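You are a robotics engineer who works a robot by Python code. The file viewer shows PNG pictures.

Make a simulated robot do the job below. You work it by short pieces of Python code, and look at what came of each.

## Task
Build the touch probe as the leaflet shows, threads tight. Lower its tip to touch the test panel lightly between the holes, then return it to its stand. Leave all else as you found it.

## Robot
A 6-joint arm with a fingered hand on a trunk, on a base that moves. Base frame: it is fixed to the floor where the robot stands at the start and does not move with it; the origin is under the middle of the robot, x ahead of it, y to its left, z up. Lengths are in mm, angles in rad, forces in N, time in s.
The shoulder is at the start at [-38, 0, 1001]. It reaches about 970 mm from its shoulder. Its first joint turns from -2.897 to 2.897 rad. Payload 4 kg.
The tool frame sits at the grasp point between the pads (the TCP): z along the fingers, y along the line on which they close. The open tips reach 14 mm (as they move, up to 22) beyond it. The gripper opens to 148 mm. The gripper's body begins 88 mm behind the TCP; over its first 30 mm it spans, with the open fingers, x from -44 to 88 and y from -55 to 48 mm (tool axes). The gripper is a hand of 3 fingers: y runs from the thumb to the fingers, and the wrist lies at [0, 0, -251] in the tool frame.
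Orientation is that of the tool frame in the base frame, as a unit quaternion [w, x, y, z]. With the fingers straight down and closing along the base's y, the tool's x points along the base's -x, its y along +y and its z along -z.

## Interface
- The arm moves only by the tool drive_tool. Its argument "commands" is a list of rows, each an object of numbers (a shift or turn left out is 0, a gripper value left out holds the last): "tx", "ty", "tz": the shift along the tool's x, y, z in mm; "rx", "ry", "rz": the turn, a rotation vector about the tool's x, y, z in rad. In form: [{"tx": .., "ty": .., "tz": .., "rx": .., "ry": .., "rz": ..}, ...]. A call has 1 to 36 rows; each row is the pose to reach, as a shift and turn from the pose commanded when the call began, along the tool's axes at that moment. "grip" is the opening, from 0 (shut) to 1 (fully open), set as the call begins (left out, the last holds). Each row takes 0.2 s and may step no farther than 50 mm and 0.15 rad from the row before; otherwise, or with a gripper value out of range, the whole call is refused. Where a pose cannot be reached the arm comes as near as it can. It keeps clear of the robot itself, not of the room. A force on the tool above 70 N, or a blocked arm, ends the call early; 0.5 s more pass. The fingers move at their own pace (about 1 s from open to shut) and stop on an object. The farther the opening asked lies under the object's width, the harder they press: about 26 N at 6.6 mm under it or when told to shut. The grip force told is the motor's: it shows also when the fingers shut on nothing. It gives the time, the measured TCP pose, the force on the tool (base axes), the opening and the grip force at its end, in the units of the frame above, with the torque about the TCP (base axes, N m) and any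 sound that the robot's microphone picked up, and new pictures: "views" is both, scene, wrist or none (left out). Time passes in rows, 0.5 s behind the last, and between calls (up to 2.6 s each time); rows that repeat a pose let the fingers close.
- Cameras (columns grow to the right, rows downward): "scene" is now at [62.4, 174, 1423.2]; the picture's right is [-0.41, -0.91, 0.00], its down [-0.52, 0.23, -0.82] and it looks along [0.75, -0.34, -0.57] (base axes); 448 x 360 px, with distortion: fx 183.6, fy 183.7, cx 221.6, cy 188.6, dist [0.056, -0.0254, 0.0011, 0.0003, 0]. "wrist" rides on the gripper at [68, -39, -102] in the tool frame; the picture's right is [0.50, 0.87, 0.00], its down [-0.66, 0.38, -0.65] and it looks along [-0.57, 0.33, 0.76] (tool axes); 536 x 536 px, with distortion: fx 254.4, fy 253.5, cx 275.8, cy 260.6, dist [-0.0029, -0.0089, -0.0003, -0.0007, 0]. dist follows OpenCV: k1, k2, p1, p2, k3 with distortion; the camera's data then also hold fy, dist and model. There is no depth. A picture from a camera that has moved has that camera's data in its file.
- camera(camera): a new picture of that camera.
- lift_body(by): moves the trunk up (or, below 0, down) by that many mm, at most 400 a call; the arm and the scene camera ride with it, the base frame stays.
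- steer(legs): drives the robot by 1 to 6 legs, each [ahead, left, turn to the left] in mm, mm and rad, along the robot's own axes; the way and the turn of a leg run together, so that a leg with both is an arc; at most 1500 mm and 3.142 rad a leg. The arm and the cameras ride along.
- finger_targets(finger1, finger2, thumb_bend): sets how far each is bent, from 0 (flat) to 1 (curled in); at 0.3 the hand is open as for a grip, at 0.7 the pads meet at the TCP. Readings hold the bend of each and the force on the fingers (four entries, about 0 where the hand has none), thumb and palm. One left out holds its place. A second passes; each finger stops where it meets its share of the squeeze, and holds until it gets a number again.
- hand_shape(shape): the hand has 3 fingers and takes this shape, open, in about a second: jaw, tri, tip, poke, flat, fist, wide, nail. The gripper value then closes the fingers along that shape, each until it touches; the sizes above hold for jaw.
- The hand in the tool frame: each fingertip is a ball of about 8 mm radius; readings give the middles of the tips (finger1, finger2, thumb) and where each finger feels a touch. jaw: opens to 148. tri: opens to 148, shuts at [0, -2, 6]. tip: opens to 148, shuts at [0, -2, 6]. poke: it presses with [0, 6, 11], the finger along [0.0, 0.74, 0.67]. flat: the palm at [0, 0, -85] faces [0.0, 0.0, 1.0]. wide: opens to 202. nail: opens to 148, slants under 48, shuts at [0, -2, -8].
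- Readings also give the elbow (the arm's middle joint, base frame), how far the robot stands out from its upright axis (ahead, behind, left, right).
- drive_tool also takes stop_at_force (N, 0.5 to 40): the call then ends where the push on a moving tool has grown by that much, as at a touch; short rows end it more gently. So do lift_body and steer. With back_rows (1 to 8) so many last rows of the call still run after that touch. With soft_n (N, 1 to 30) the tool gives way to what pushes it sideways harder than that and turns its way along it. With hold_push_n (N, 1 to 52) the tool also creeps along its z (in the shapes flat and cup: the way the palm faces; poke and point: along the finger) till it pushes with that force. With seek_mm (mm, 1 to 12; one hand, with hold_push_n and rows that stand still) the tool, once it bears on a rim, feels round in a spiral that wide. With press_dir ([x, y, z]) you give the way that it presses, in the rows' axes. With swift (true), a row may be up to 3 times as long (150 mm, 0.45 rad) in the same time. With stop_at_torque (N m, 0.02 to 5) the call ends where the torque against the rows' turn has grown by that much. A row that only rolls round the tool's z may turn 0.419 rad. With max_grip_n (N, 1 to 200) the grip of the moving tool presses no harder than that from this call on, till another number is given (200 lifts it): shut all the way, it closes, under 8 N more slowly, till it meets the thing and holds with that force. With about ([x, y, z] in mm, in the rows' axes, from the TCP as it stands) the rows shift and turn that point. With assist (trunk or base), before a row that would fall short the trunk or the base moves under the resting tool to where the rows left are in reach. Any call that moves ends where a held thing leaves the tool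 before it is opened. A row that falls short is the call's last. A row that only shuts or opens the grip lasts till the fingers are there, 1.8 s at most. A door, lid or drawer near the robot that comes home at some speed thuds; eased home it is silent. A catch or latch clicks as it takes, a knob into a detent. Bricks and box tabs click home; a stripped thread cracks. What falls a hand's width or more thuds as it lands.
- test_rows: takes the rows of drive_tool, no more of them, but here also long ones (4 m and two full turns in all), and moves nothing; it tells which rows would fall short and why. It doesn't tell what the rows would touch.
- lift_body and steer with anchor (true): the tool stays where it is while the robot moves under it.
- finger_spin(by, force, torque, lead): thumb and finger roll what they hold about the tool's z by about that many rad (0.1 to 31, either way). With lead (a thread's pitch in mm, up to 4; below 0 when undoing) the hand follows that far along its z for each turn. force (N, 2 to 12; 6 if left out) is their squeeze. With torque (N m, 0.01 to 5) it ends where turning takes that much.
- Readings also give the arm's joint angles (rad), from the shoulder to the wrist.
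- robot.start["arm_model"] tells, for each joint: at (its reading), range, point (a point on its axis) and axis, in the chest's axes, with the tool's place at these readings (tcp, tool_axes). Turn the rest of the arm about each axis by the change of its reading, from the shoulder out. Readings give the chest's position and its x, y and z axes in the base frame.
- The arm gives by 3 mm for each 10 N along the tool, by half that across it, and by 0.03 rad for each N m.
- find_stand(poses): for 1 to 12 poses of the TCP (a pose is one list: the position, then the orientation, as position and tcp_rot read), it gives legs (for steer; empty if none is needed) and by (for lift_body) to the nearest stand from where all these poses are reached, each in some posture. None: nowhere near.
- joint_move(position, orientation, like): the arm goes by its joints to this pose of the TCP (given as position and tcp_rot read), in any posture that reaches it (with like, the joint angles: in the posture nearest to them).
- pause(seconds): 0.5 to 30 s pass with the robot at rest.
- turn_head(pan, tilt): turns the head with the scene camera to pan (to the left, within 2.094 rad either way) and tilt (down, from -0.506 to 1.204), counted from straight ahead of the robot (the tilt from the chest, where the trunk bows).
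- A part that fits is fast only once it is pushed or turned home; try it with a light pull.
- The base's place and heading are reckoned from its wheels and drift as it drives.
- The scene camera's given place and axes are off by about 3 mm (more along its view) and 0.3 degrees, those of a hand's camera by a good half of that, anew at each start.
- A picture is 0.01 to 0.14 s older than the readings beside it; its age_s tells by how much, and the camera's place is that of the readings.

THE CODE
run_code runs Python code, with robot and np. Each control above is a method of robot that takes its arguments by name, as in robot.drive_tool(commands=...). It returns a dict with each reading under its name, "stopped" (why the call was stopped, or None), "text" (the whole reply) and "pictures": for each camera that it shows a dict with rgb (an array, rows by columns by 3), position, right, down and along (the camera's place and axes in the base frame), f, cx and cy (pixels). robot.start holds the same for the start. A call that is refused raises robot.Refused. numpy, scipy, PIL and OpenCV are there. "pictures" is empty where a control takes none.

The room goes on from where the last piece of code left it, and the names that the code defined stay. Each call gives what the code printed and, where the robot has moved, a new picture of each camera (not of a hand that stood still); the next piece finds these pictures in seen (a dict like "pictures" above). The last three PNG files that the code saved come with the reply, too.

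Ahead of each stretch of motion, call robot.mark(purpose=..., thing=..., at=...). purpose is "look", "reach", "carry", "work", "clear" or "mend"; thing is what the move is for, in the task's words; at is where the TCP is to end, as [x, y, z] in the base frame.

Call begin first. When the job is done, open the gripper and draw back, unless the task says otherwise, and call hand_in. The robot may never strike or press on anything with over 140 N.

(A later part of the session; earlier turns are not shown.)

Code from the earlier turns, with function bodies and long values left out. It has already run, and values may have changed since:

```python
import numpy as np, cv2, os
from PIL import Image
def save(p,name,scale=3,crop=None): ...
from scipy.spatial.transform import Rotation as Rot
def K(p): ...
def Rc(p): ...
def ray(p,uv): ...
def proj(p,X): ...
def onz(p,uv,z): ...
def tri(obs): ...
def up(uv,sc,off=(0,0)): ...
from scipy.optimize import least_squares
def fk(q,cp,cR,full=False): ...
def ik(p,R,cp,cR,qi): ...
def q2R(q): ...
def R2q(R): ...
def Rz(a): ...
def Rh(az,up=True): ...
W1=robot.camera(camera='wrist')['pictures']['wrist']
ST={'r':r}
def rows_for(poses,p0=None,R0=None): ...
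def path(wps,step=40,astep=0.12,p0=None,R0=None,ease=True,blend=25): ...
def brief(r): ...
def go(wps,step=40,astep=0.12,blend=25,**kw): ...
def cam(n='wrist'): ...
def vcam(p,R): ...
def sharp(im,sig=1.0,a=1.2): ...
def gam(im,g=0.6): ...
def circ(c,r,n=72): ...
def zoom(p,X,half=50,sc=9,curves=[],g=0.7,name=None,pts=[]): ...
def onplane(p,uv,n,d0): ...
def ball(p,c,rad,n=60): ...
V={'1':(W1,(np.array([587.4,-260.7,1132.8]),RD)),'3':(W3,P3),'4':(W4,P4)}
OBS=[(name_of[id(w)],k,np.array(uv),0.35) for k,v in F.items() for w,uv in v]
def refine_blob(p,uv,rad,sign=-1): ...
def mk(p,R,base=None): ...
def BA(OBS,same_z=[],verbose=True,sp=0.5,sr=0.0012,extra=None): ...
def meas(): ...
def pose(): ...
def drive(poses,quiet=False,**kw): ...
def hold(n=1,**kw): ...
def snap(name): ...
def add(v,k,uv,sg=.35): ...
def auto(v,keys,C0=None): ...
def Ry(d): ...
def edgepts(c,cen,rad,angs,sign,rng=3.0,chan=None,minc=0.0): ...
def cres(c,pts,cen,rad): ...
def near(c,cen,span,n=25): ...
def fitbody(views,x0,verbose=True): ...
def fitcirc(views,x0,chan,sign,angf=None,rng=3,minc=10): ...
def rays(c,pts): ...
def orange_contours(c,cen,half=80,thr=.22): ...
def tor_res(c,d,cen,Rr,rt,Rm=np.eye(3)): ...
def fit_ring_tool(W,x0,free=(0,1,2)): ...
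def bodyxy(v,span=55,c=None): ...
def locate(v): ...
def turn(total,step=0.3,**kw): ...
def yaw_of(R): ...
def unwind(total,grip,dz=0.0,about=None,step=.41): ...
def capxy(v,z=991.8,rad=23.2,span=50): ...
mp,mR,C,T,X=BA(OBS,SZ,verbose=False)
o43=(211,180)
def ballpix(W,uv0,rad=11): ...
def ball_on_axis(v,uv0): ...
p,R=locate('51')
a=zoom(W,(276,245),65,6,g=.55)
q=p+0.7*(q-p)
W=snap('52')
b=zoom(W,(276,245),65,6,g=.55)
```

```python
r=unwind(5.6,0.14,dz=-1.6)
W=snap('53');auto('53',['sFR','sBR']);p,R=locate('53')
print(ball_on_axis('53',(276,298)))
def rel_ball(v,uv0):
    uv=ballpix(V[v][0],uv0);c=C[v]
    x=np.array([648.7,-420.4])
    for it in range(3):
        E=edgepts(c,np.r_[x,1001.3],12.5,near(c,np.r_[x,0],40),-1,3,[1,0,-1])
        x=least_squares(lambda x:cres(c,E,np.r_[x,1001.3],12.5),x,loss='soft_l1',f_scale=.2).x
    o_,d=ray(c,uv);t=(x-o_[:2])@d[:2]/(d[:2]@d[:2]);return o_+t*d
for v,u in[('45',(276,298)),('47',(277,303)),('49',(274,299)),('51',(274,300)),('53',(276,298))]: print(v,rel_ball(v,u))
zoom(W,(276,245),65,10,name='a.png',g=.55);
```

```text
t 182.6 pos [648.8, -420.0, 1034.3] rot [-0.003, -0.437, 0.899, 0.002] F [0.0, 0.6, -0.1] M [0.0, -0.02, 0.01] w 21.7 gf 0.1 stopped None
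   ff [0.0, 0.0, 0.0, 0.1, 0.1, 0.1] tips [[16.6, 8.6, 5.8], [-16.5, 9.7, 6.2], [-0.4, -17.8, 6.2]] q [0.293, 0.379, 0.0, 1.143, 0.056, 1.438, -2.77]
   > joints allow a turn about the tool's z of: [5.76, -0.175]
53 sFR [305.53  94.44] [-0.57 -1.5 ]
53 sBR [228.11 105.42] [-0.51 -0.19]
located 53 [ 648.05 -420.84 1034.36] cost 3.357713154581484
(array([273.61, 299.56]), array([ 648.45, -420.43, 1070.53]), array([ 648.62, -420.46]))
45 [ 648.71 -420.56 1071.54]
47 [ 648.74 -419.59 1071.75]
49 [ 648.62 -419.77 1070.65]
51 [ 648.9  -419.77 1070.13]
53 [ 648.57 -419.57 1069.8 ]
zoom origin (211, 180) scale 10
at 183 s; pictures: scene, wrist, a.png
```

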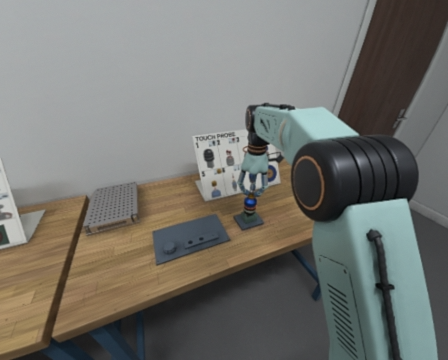

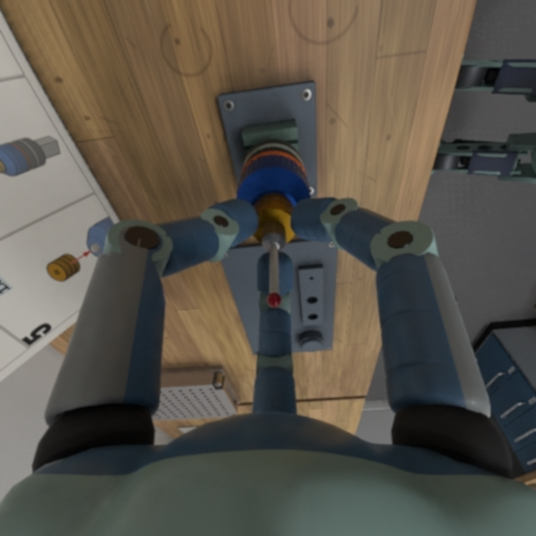

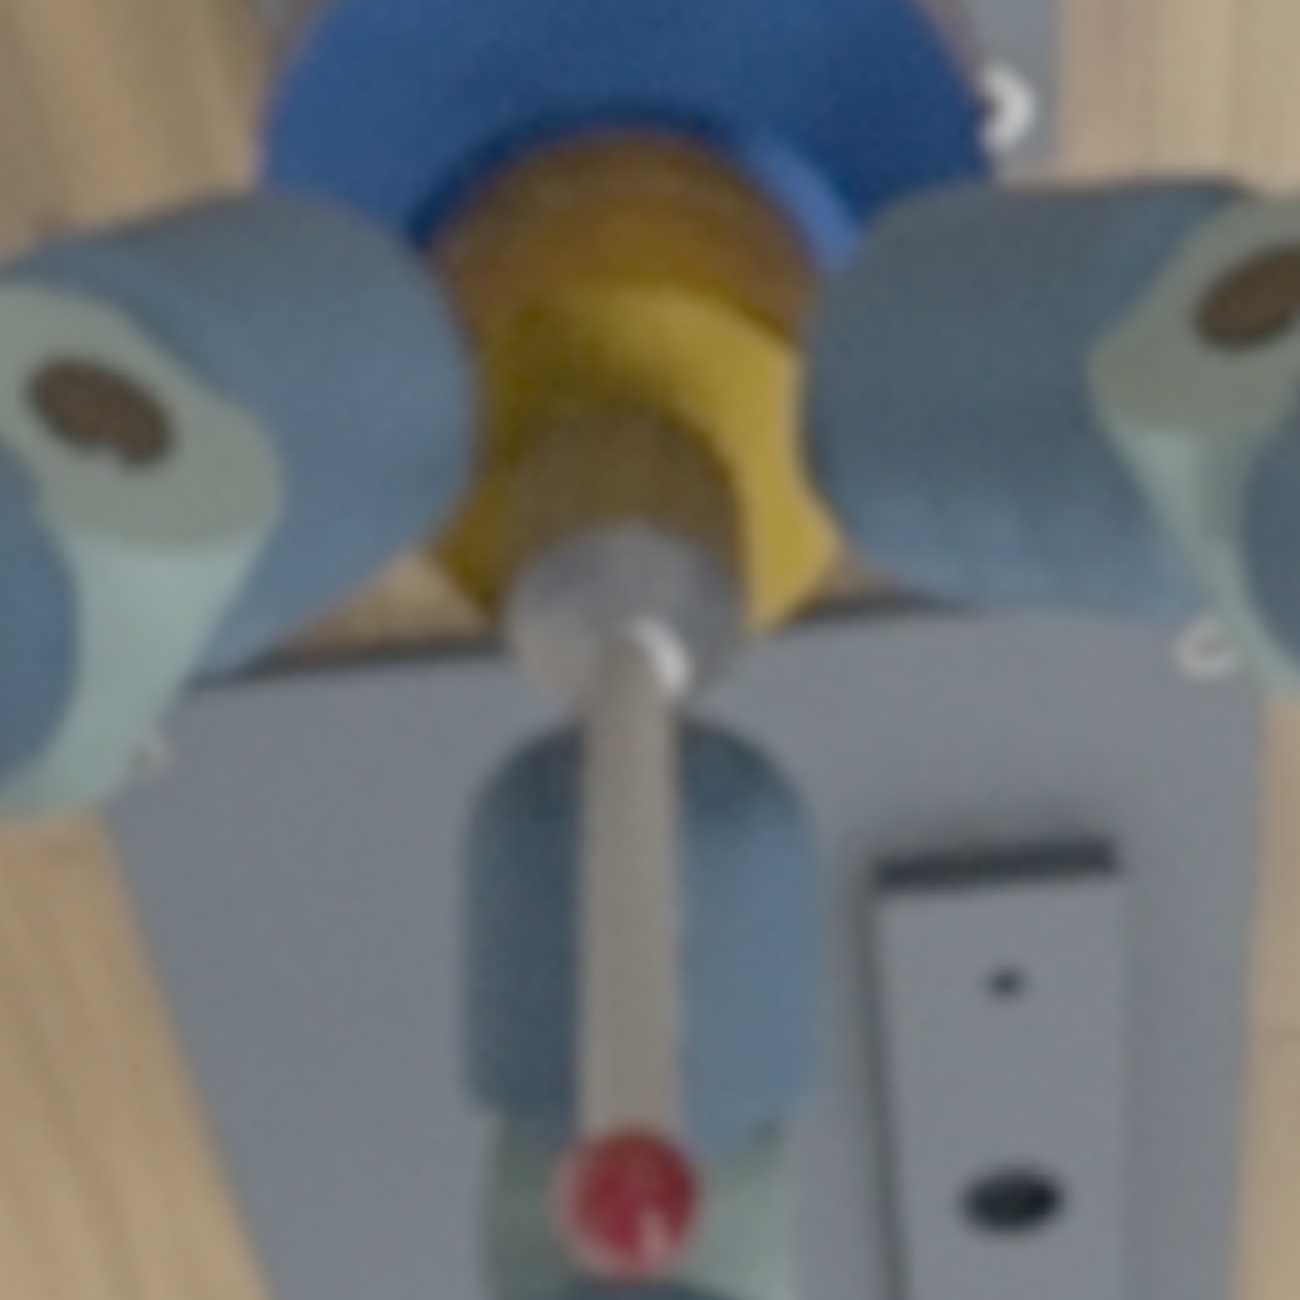

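```python
ST['cmd']=(p.copy(),Ry(52));q=np.array([648.6,-420.6,1035.0])
r=drive([(q,Ry(52))]*5,grip=0,max_grip_n=18)
r=turn(5.6,0.16,stop_at_torque=0.07,views='wrist')
print('yaw',yaw_of(meas()[1]))
W=snap('54');zoom(W,(276,245),65,10,name='a.png',g=.55);
```

```text
t 184.5 pos [649.3, -420.5, 1033.9] rot [-0.003, -0.435, 0.901, 0.002] F [0.8, 0.2, 0.3] M [0.01, -0.03, 0.02] w 8.8 gf 17.7 stopped None
   ff [16.0, 16.2, 0.0, 0.0, 16.6, 0.0] tips [[9.8, 4.9, 4.9], [-8.6, 6.0, 5.1], [-0.2, -10.5, 5.0]] q [0.291, 0.379, 0.0, 1.141, 0.056, 1.438, -2.765]
   > mean force: [0.25, -0.31, -0.02]
   > touch: [[4.6, 3.4, 5.1], [-5.0, 2.6, 5.2], [0.8, -5.4, 5.2]]
   > joints allow a turn about the tool's z of: [5.76, -0.175]
   meas-cmd [ 0.7  0.1 -1.1] [ 0.96  7.14 -7.99]
t 189.6 pos [649.2, -420.9, 1033.4] rot [-0.003, 0.964, 0.267, -0.002] F [-0.2, -0.3, -0.4] M [0.02, 0.01, 0.1] w 8.7 gf 18.2 stopped stopped in row 23: the torque grew by the amount asked; the commanded pose is now the measured one
   ff [17.4, 15.4, 0.0, 0.1, 18.0, 0.0] tips [[12.5, 2.7, 4.5], [-7.1, 7.7, 3.3], [-0.2, -10.5, 5.0]] q [0.295, 0.38, 0.0, 1.14, 0.063, 1.44, 0.73]
   > touch: [[6.5, 1.6, 5.2], [-2.5, 4.4, 4.1], [0.7, -5.2, 5.1]]
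   > joints allow a turn about the tool's z of: [2.269, -3.665]
   > stopped in row 23: the torque grew by the amount asked; the commanded pose is now the measured one
yaw -149.0371862164879
zoom origin (211, 180) scale 10
at 190 s; pictures: scene, wrist, a.png
```

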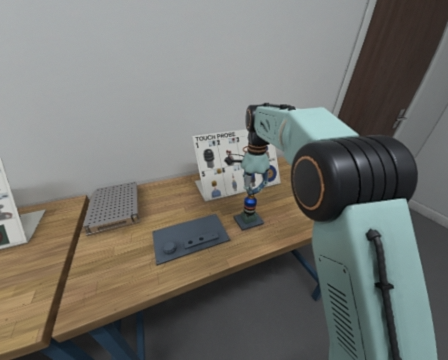

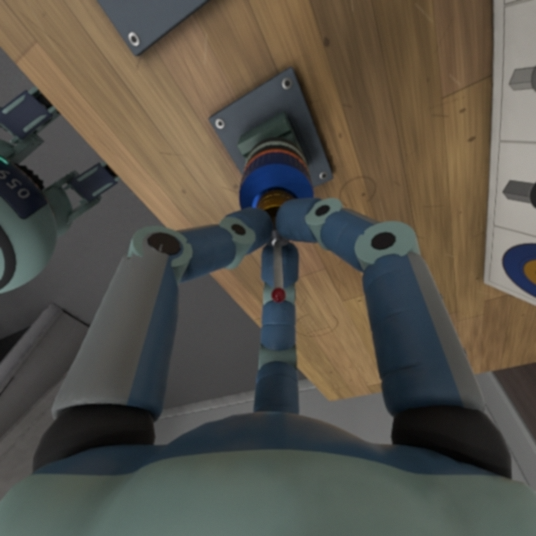

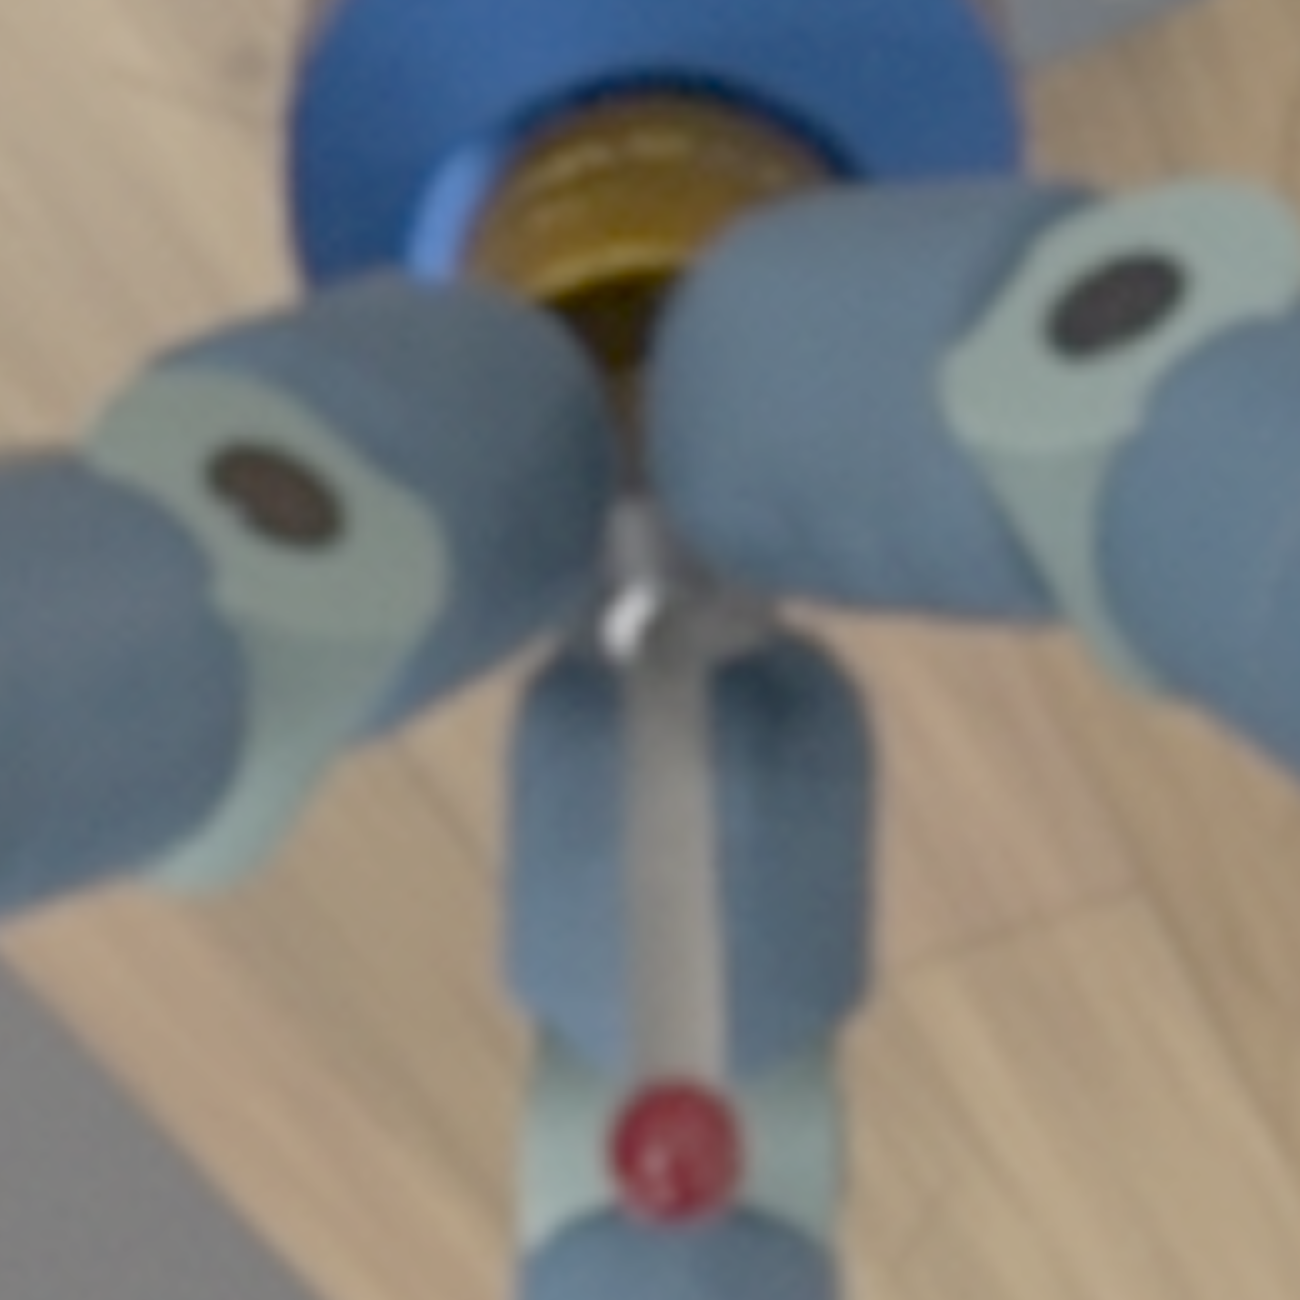

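```python
y0=yaw_of(meas()[1])
r=turn(0.6,0.05,stop_at_torque=0.07,grip=0,max_grip_n=24,views='wrist')
print('turned',np.radians((y0-yaw_of(meas()[1]))%360))
W=snap('55');zoom(W,(276,245),65,10,name='a.png',g=.55);
```

```text
t 190.9 pos [649.0, -420.5, 1034.5] rot [-0.005, 0.977, 0.212, -0.002] F [-0.6, 1.2, -0.3] M [0.01, -0.01, 0.08] w 8.7 gf 23.6 stopped stopped in row 4: the torque grew by the amount asked; the commanded pose is now the measured one
   ff [22.5, 23.1, 0.0, 0.0, 24.2, 0.0] tips [[10.9, 3.8, 5.4], [-8.1, 6.3, 3.7], [-0.2, -10.5, 5.0]] q [0.297, 0.382, 0.0, 1.138, 0.066, 1.442, 0.841]
   > touch: [[6.7, 1.7, 4.2], [-4.2, 4.6, 4.2], [0.9, -5.0, 5.6]]
   > joints allow a turn about the tool's z of: [2.094, -3.84]
   > stopped in row 4: the torque grew by the amount asked; the commanded pose is now the measured one
turned 0.11303712516071496
zoom origin (211, 180) scale 10
at 191 s; pictures: scene, wrist, a.png
```

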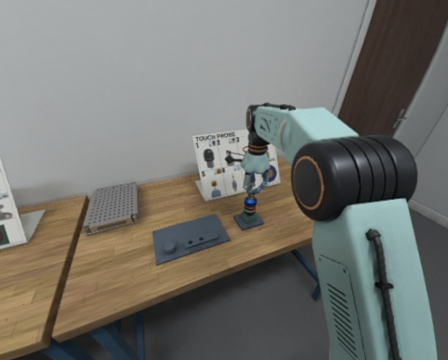

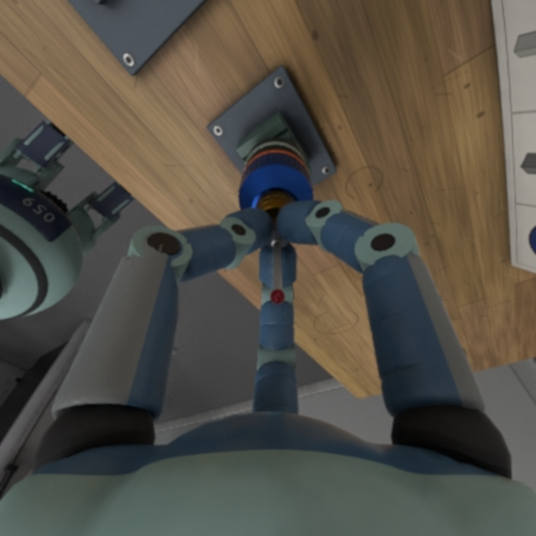

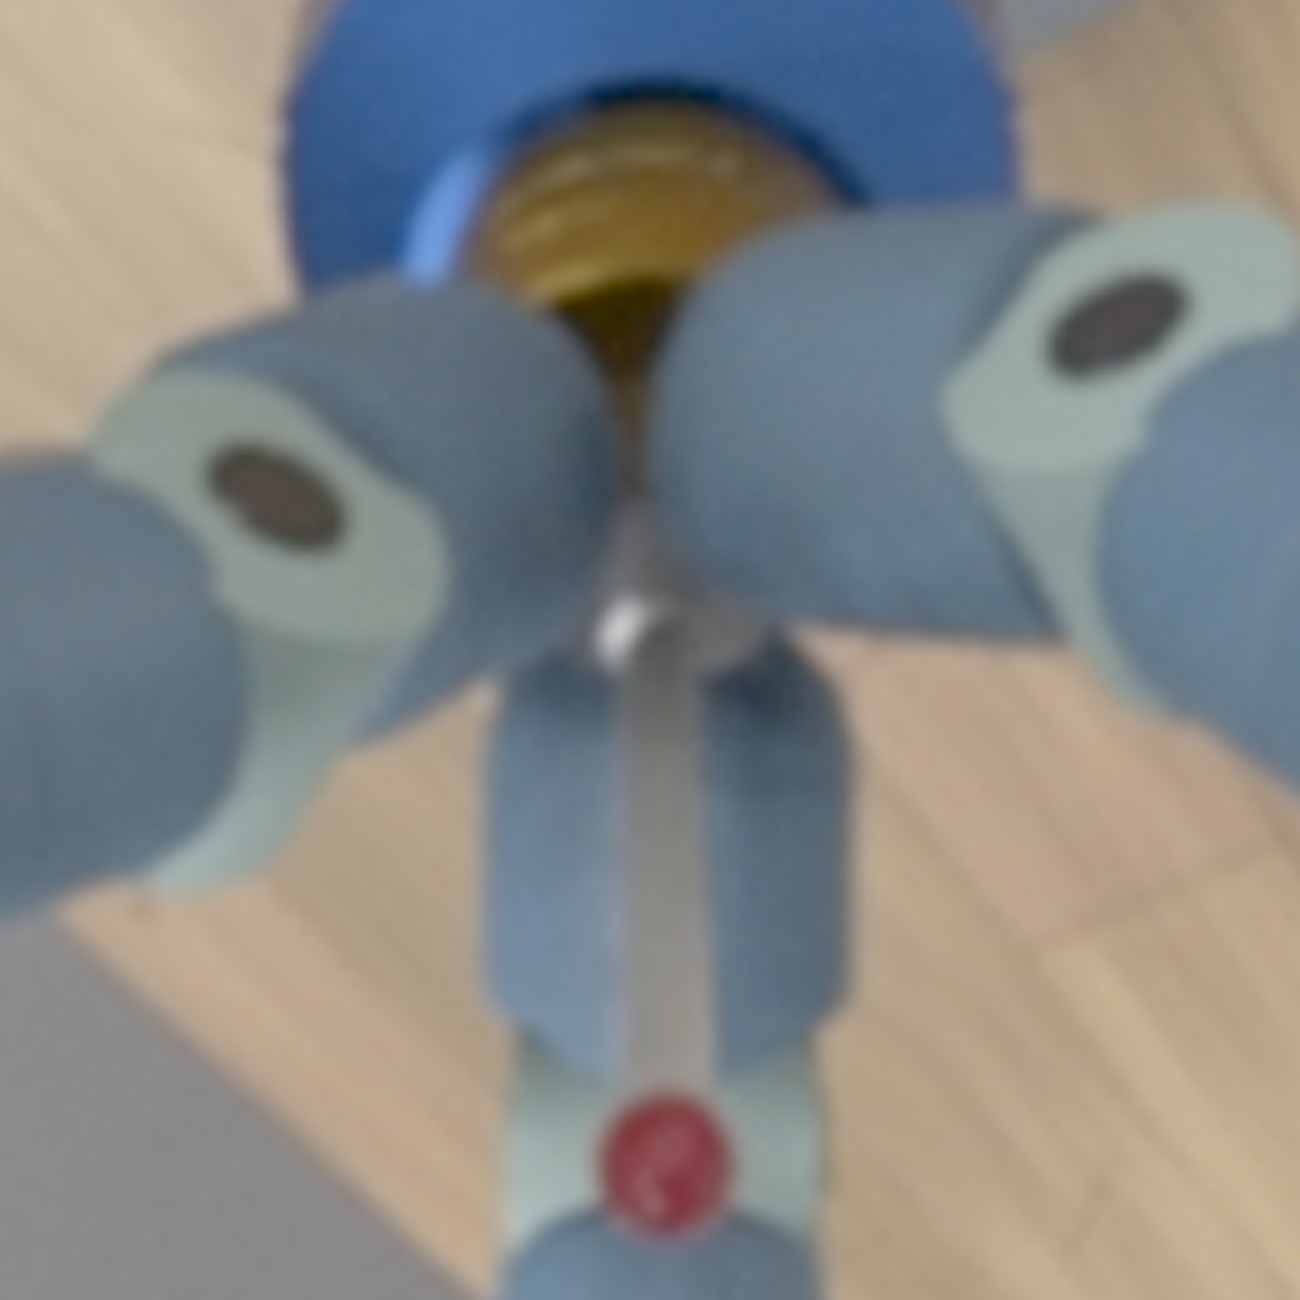

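```python
y0=yaw_of(meas()[1])
r=turn(0.55,0.05,stop_at_torque=0.13,views='wrist')
print('turned',np.radians((y0-yaw_of(meas()[1]))%360))
W=snap('56');zoom(W,(276,245),65,10,name='a.png',g=.55);
```

```text
t 195.2 pos [649.1, -420.9, 1034.6] rot [-0.005, 0.998, -0.062, -0.003] F [0.8, 0.9, 1.1] M [0.02, -0.02, 0.16] w 8.7 gf 23.9 stopped None
   ff [18.9, 23.4, 0.1, 0.0, 23.1, 0.0] tips [[8.5, 5.9, 4.3], [-9.8, 4.1, 4.7], [-0.2, -10.5, 5.0]] q [0.3, 0.382, 0.0, 1.138, 0.068, 1.442, 1.391]
   > touch: [[5.0, 4.4, 4.0], [-6.0, 1.8, 4.4], [0.4, -4.7, 4.7]]
   > joints allow a turn about the tool's z of: [1.571, -4.363]
turned 0.5514231905902349
zoom origin (211, 180) scale 10
at 195 s; pictures: scene, wrist, a.png
```

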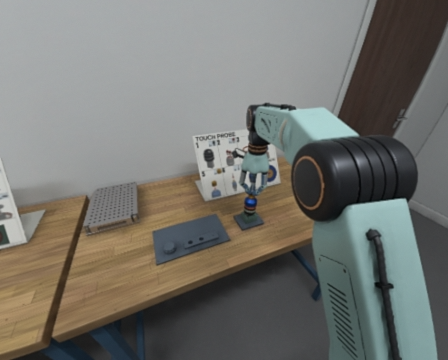

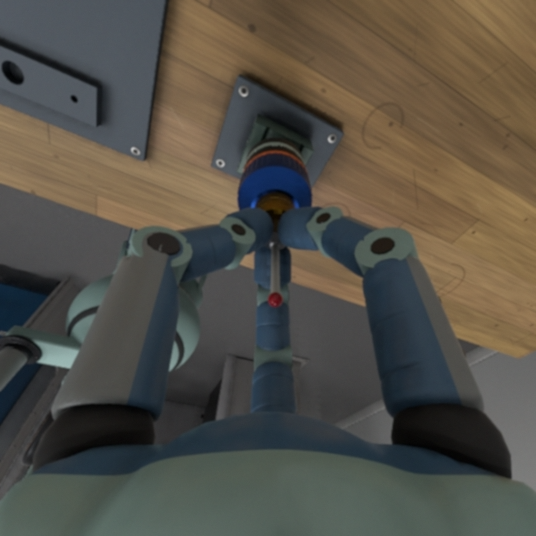

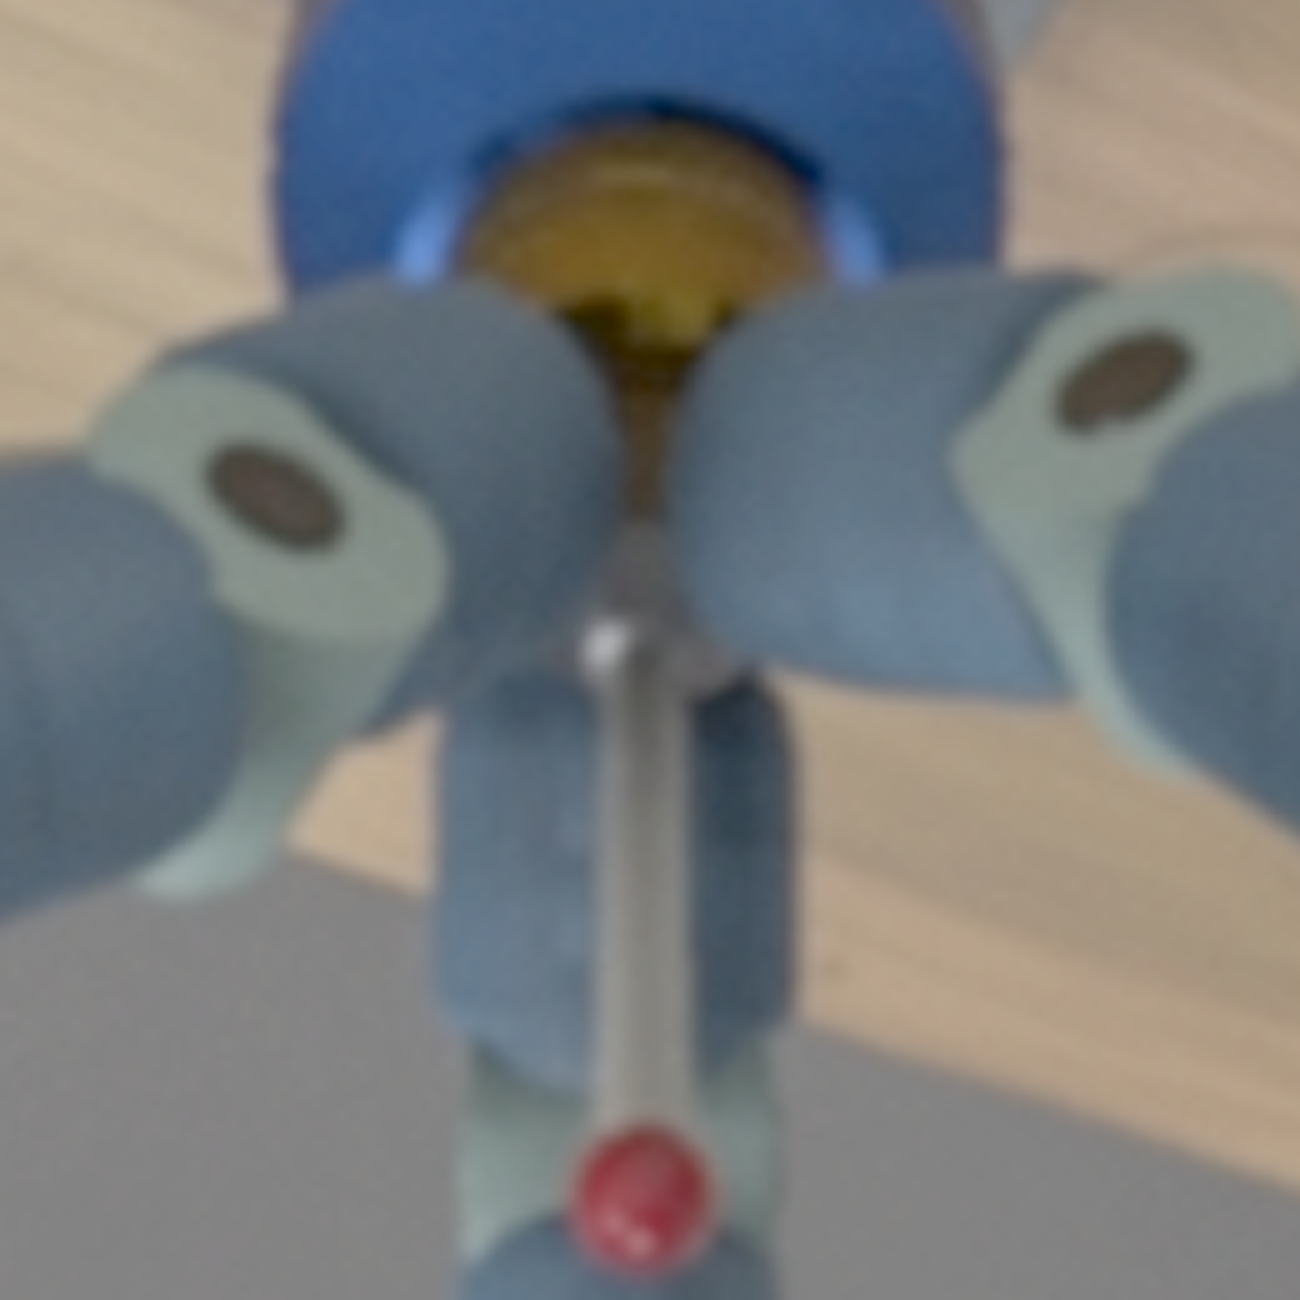

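```python
for v in['34','35','16','5','6','24']:
    if v not in C or not any(o_[0]==v for o_ in OBS): print('no obs',v)
ims=[zoom(V['34'][0],(420,385),105,4,g=.8),zoom(V['35'][0],(420,395),105,4,g=.8),zoom(V['15'][0],(205,390),70,6,g=.8),zoom(W1,(335,335),52,8,g=.8)]
ims[3]=np.pad(ims[3],((0,8),(0,8),(0,0)))
Image.fromarray(np.vstack([np.hstack(ims[:2]),np.hstack(ims[2:])])).save('a.png')
S=cam('scene');save(S,'b.png',10,(75,172,150,242));save(S,'c.png',12,(222,165,280,235))
```

```text
no obs 35
no obs 16
no obs 6
zoom origin (315, 280) scale 4
zoom origin (315, 290) scale 4
zoom origin (135, 320) scale 6
zoom origin (283, 283) scale 8
at 195 s; pictures: a.png, b.png, c.png
```

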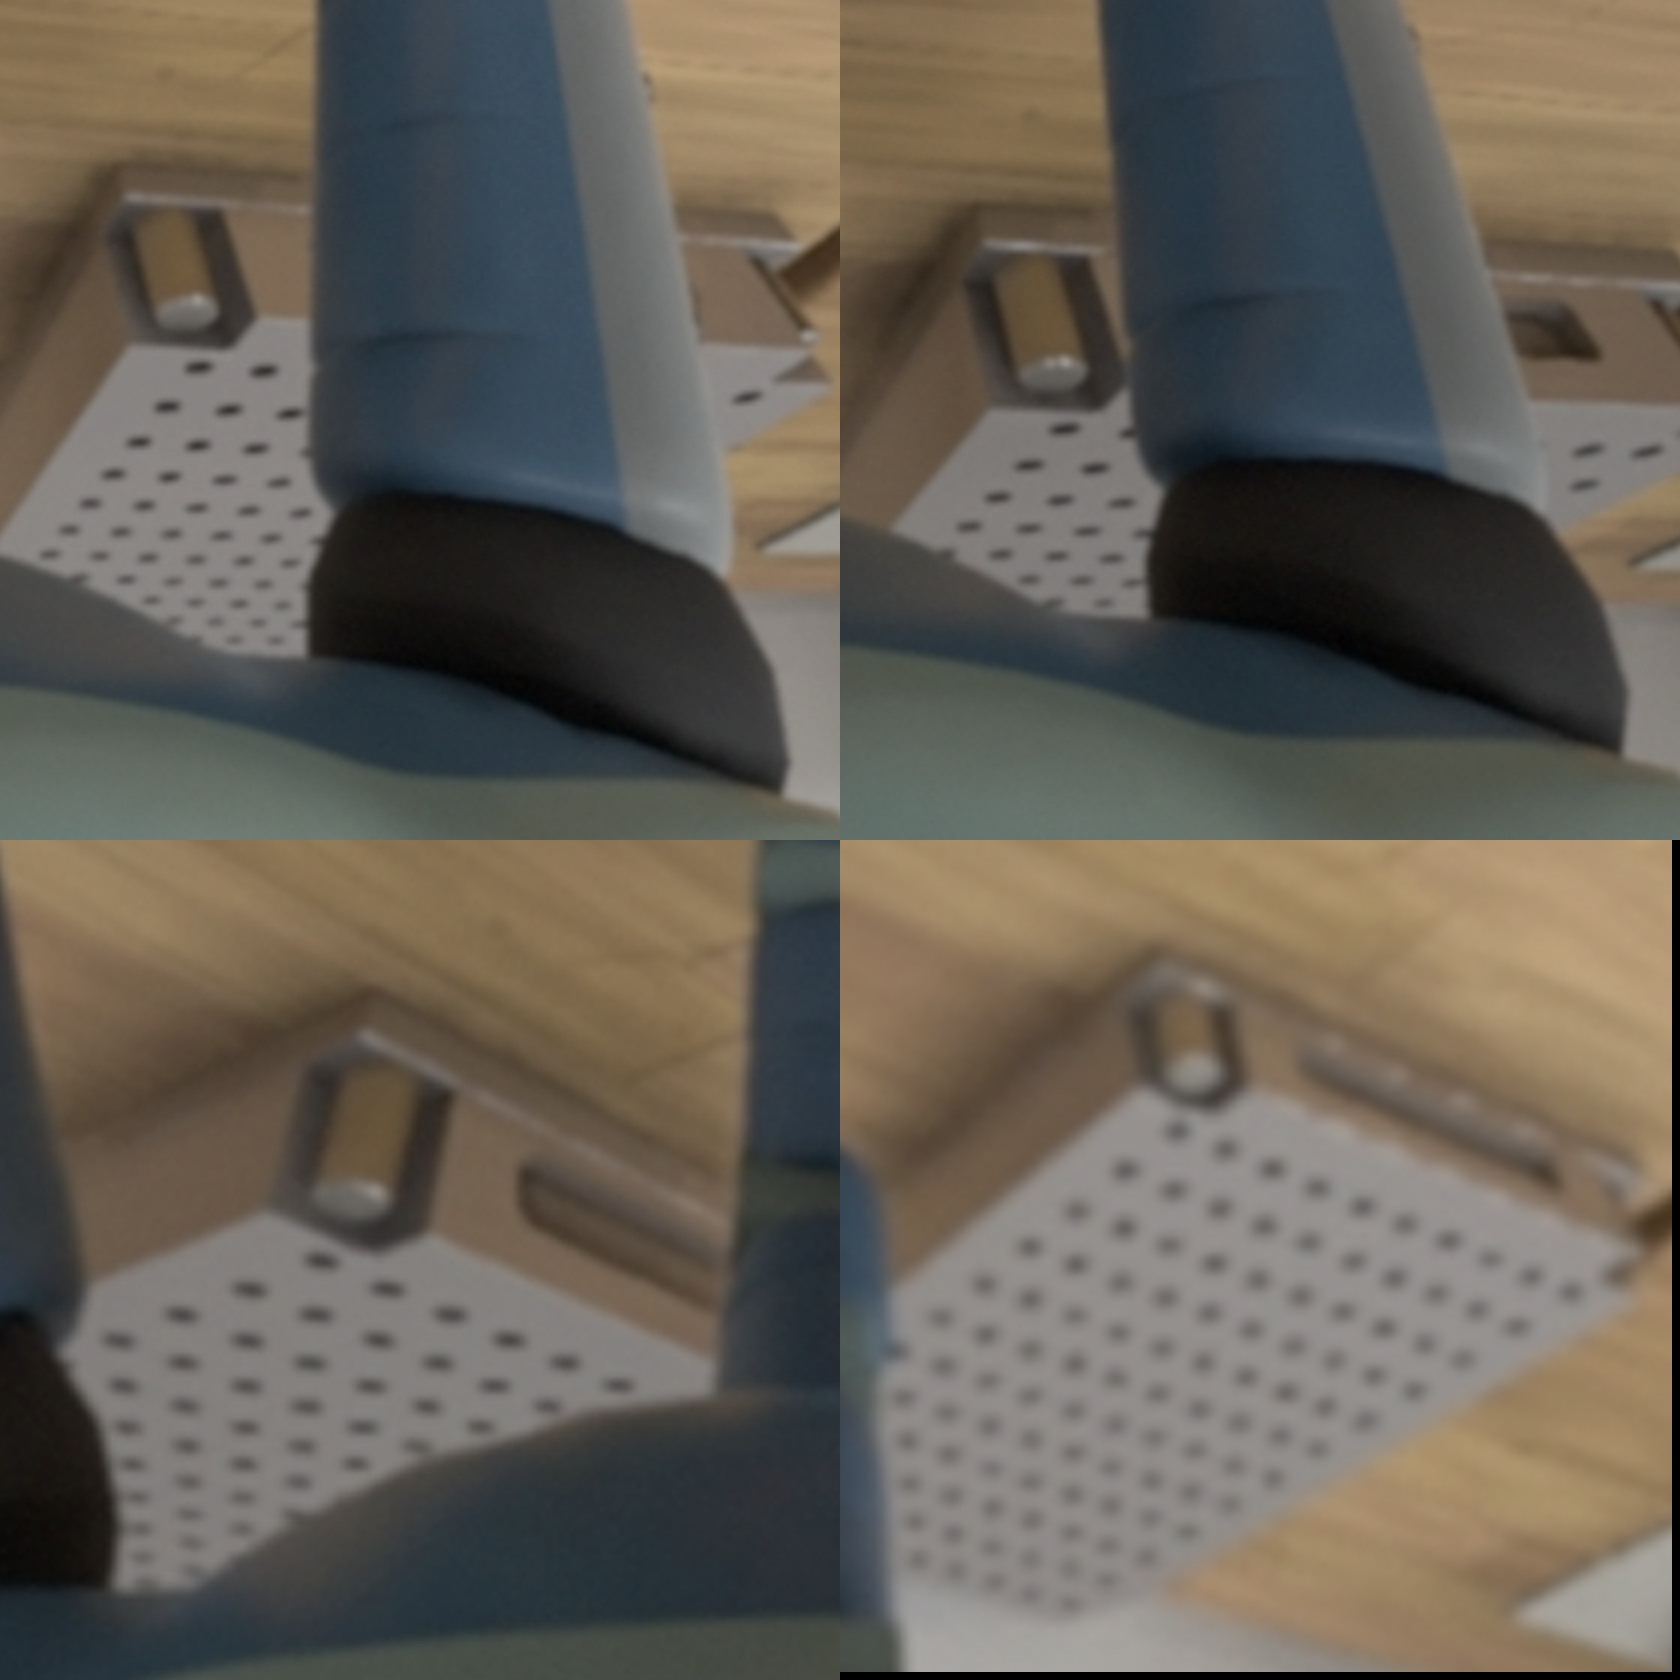

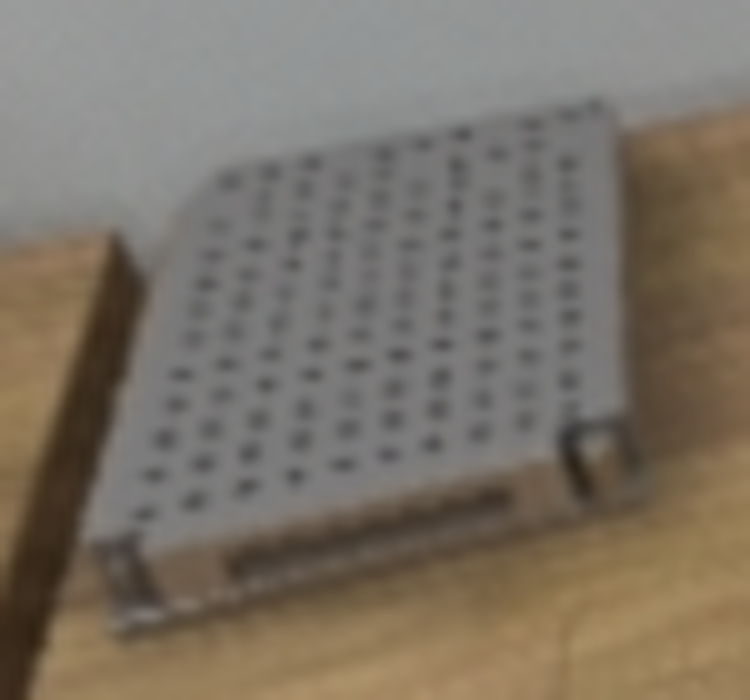

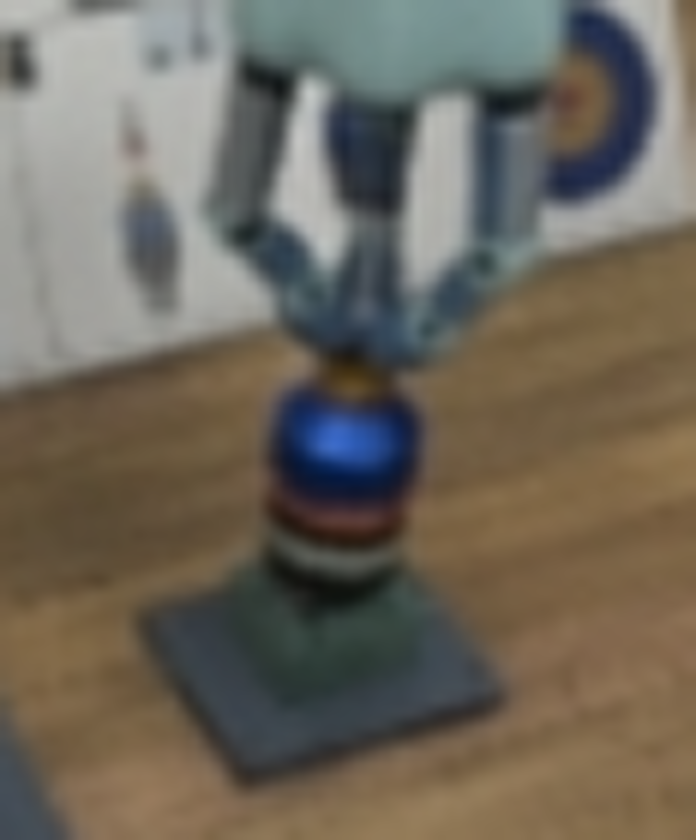

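```python
G=[]
for (i,j),uv in {(0,0):(199,367),(0,1):(263,371),(1,0):(167,407),(1,1):(229,410),(1,2):(290,413),(2,0):(138,442),(2,1):(197,445),(2,2):(256,449),(3,0):(113,474),(3,1):(168,476),(3,2):(225,479),(3,3):(280,482),(4,0):(90,503),(4,1):(143,506),(4,2):(197,508),(4,3):(250,511),(0,9):(747,398)}.items(): G.append(('34',i,j,up(uv,4,(315,280))))
for (i,j),uv in {(0,0):(322,420),(0,1):(388,449),(0,2):(450,474),(0,3):(510,499),(0,4):(566,522),(0,5):(619,545),(1,0):(250,450),(1,1):(316,475),(1,2):(379,500),(1,3):(439,523),(2,0):(182,474),(2,1):(247,500),(2,2):(311,523),(3,0):(118,499),(3,1):(184,522)}.items(): G.append(('15',i,j,up(uv,6,(135,320))))
for (i,j),uv in {(0,0):(338,290),(0,1):(386,309),(0,2):(432,328),(0,3):(478,347),(0,4):(523,366),(0,9):(731,452),(1,0):(286,330),(2,0):(237,371),(3,0):(190,407),(1,1):(333,351),(2,1):(284,387),(3,1):(236,424),(2,2):(330,406)}.items(): G.append(('1',i,j,up(uv,8,(283,283))))
def gpos(x,i,j):
    c,s_=np.cos(x[3]),np.sin(x[3]);return np.array([x[0]+c*i*x[4]-s_*j*x[5],x[1]+s_*i*x[4]+c*j*x[5],x[2]])
so=least_squares(lambda x:np.concatenate([proj(C[v],gpos(x,i,j))[0]-uv for v,i,j,uv in G]),[850,0,935,0,16,16],loss='soft_l1');gx=so.x
print(np.round(gx,3),so.fun.std(),abs(so.fun).max())
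cur=[circ(gpos(gx,i,j),2.5,14) for i in range(5) for j in range(5)]
a=zoom(C['22'],gpos(gx,2,2),40,10,curves=cur,g=.8);b=zoom(C['43'],gpos(gx,2,2),40,10,curves=cur,g=.8)
ax=np.array([648.9,-420.2]);th=np.radians(-2.0)
def sq(h,z,n=12,hy=None):
    hy=hy or h
    c_=np.array([[-h,-hy],[h,-hy],[h,hy],[-h,hy],[-h,-hy]]);P=np.vstack([np.linspace(u,v,n) for u,v in zip(c_[:-1],c_[1:])])
    return np.c_[P@Rz(th)[:2,:2].T+ax,np.full(len(P),z)]
c=zoom(C['8'],np.r_[ax,920],50,8,curves=[sq(24,891),sq(24,922),circ(np.r_[ax,933],23.3)],g=.55)
d=zoom(C['1'],np.r_[ax,925],50,8,curves=[sq(24,891),sq(24,922),circ(np.r_[ax,933],23.3)],g=.55)
Image.fromarray(np.vstack([np.hstack([a,b]),np.hstack([c,d])])).save('a.png')
```

```text
[845.28   6.37 920.53  -0.04  21.17  16.03] 0.2038485099807126 0.6679839544813149
zoom origin (287, 364) scale 10
zoom origin (155, 346) scale 10
zoom origin (213, 126) scale 8
zoom origin (65, 54) scale 8
at 195 s; pictures: a.png
```

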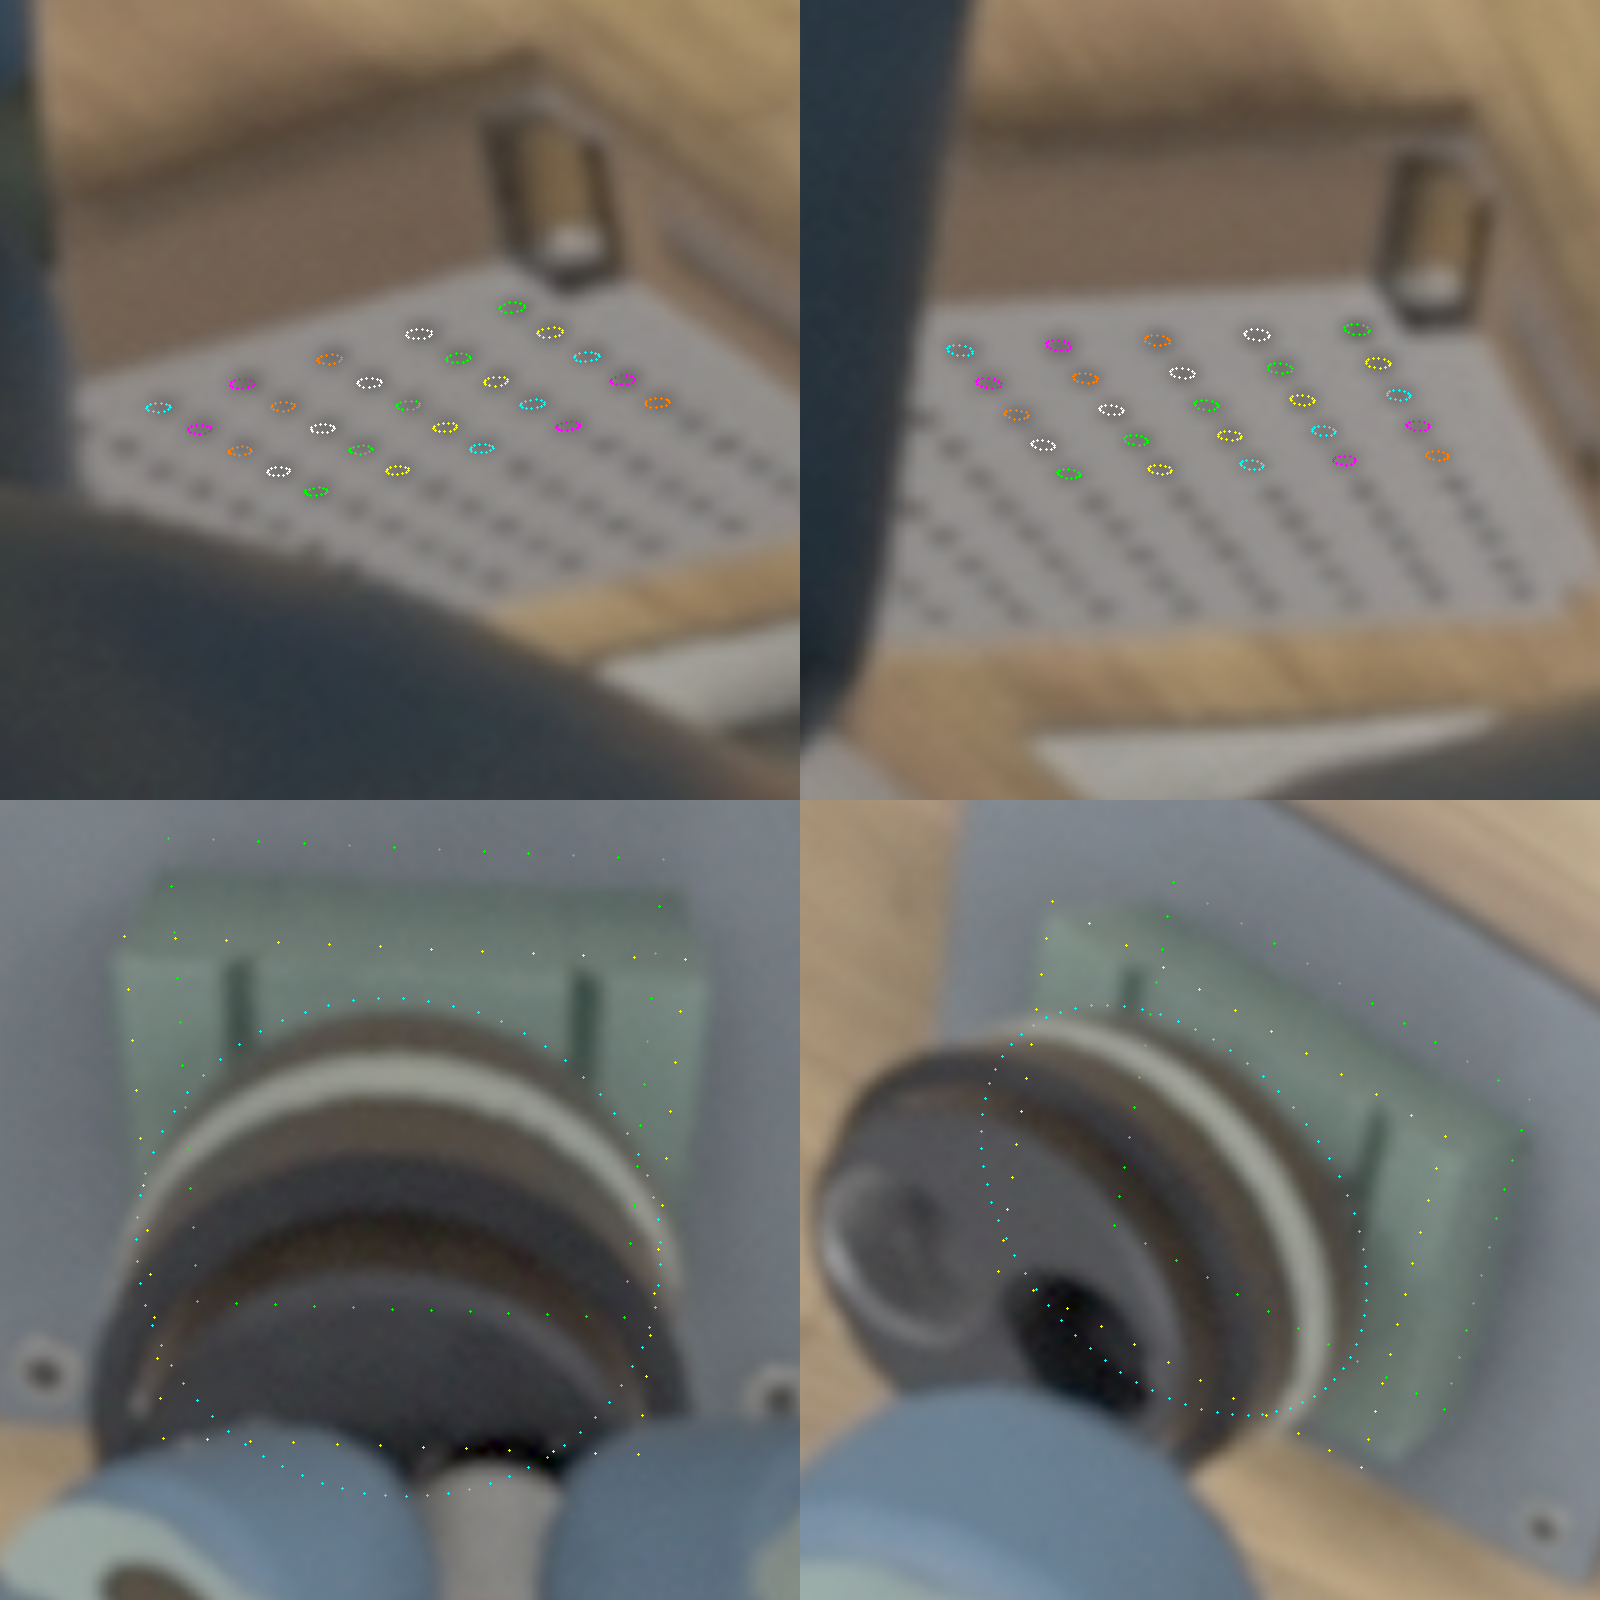

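```python
r=ST['r'];cp=np.array(r['chest position']);cR=np.array(r['chest axes']).T;qn=np.array(r['joint angles']);print(cp,qn)
pf,Rf=fk(qn,cp,cR);print('fk err',pf-meas()[0],Rot.from_matrix(Rf@meas()[1].T).as_rotvec())
ax=np.array([648.8,-420.4]);off=np.array([0,-21,4.5])
TP=gpos(gx,1.5,2.5);print('touch',TP)
for azd in(-25,-15,-5,5):
    R=Rh(np.radians(azd));g=np.r_[ax,971]-R@off
    print(azd,g)
    for n,d in[('grasp',[0,0,0]),('back30up30',[30,0,-30]),('up60',[60,0,0]),('up130back40',[130,0,-40])]:
        q,e=ik(g+R@np.array(d),R,cp,cR,[.25,.4,0,2.3,0,-1.4,1.6]);print('   ',n,q,round(e,2))
for azd in(10,20,30):
    R=Rh(np.radians(azd),False);g=TP+[0,0,102]-R@off
    q,e=ik(g,R,cp,cR,[-.3,.5,0,1.5,0,-.7,-1.55]);print('panel',azd,g,q,round(e,2))
```

```text
[  60.2 -272.  1006.7] [0.3  0.38 0.   1.14 0.07 1.44 1.39]
fk err [ 0.78 -1.09 -0.31] [0. 0. 0.]
touch [878.49  45.24 920.53]
-25 [ 635.85 -437.53  971.  ]
    grasp [ 0.19  0.34  0.    2.42  0.26 -1.38  1.56] 0.0
    back30up30 [ 0.16  0.21  0.    2.51  0.28 -1.35  1.54] 0.0
    up60 [ 0.19  0.16  0.    2.42  0.27 -1.2   1.51] 0.0
    up130back40 [ 0.16 -0.12  0.    2.49  0.33 -1.01  1.43] 0.0
-15 [ 639.02 -439.52  971.  ]
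    grasp [ 0.32  0.35  0.    2.42 -0.06 -1.39  1.64] 0.0
    back30up30 [ 0.34  0.22  0.    2.52 -0.07 -1.36  1.65] 0.0
    up60 [ 0.33  0.16  0.    2.42 -0.07 -1.21  1.66] 0.0
    up130back40 [ 0.36 -0.11  0.    2.5  -0.11 -1.01  1.7 ] 0.0
-5 [ 642.49 -440.93  971.  ]
    grasp [ 0.45  0.37  0.    2.38 -0.36 -1.4   1.73] 0.0
    back30up30 [ 0.49  0.25  0.    2.47 -0.41 -1.38  1.75] 0.0
    up60 [ 0.47  0.19  0.    2.38 -0.39 -1.24  1.8 ] 0.0
    up130back40 [ 0.54 -0.06  0.    2.45 -0.5  -1.09  1.93] 0.0
5 [ 646.15 -441.71  971.  ]
    grasp [ 0.56  0.41  0.    2.3  -0.64 -1.42  1.81] 0.0
    back30up30 [ 0.62  0.3   0.    2.38 -0.7  -1.41  1.85] 0.0
    up60 [ 0.58  0.24  0.    2.3  -0.68 -1.3   1.92] 0.0
    up130back40 [ 0.68  0.02  0.    2.36 -0.81 -1.22  2.09] 0.0
panel 10 [ 870.42   65.14 1022.53] [-0.51  0.72  0.    1.35  0.49 -0.76 -2.04] 0.0
panel 20 [ 867.08   63.44 1022.53] [-0.44  0.68  0.    1.41  0.13 -0.71 -1.75] 0.0
panel 30 [ 864.1    61.18 1022.53] [-0.37  0.67  0.    1.42 -0.25 -0.71 -1.45] 0.0
at 195 s; pictures: none, as the robot has not moved
```

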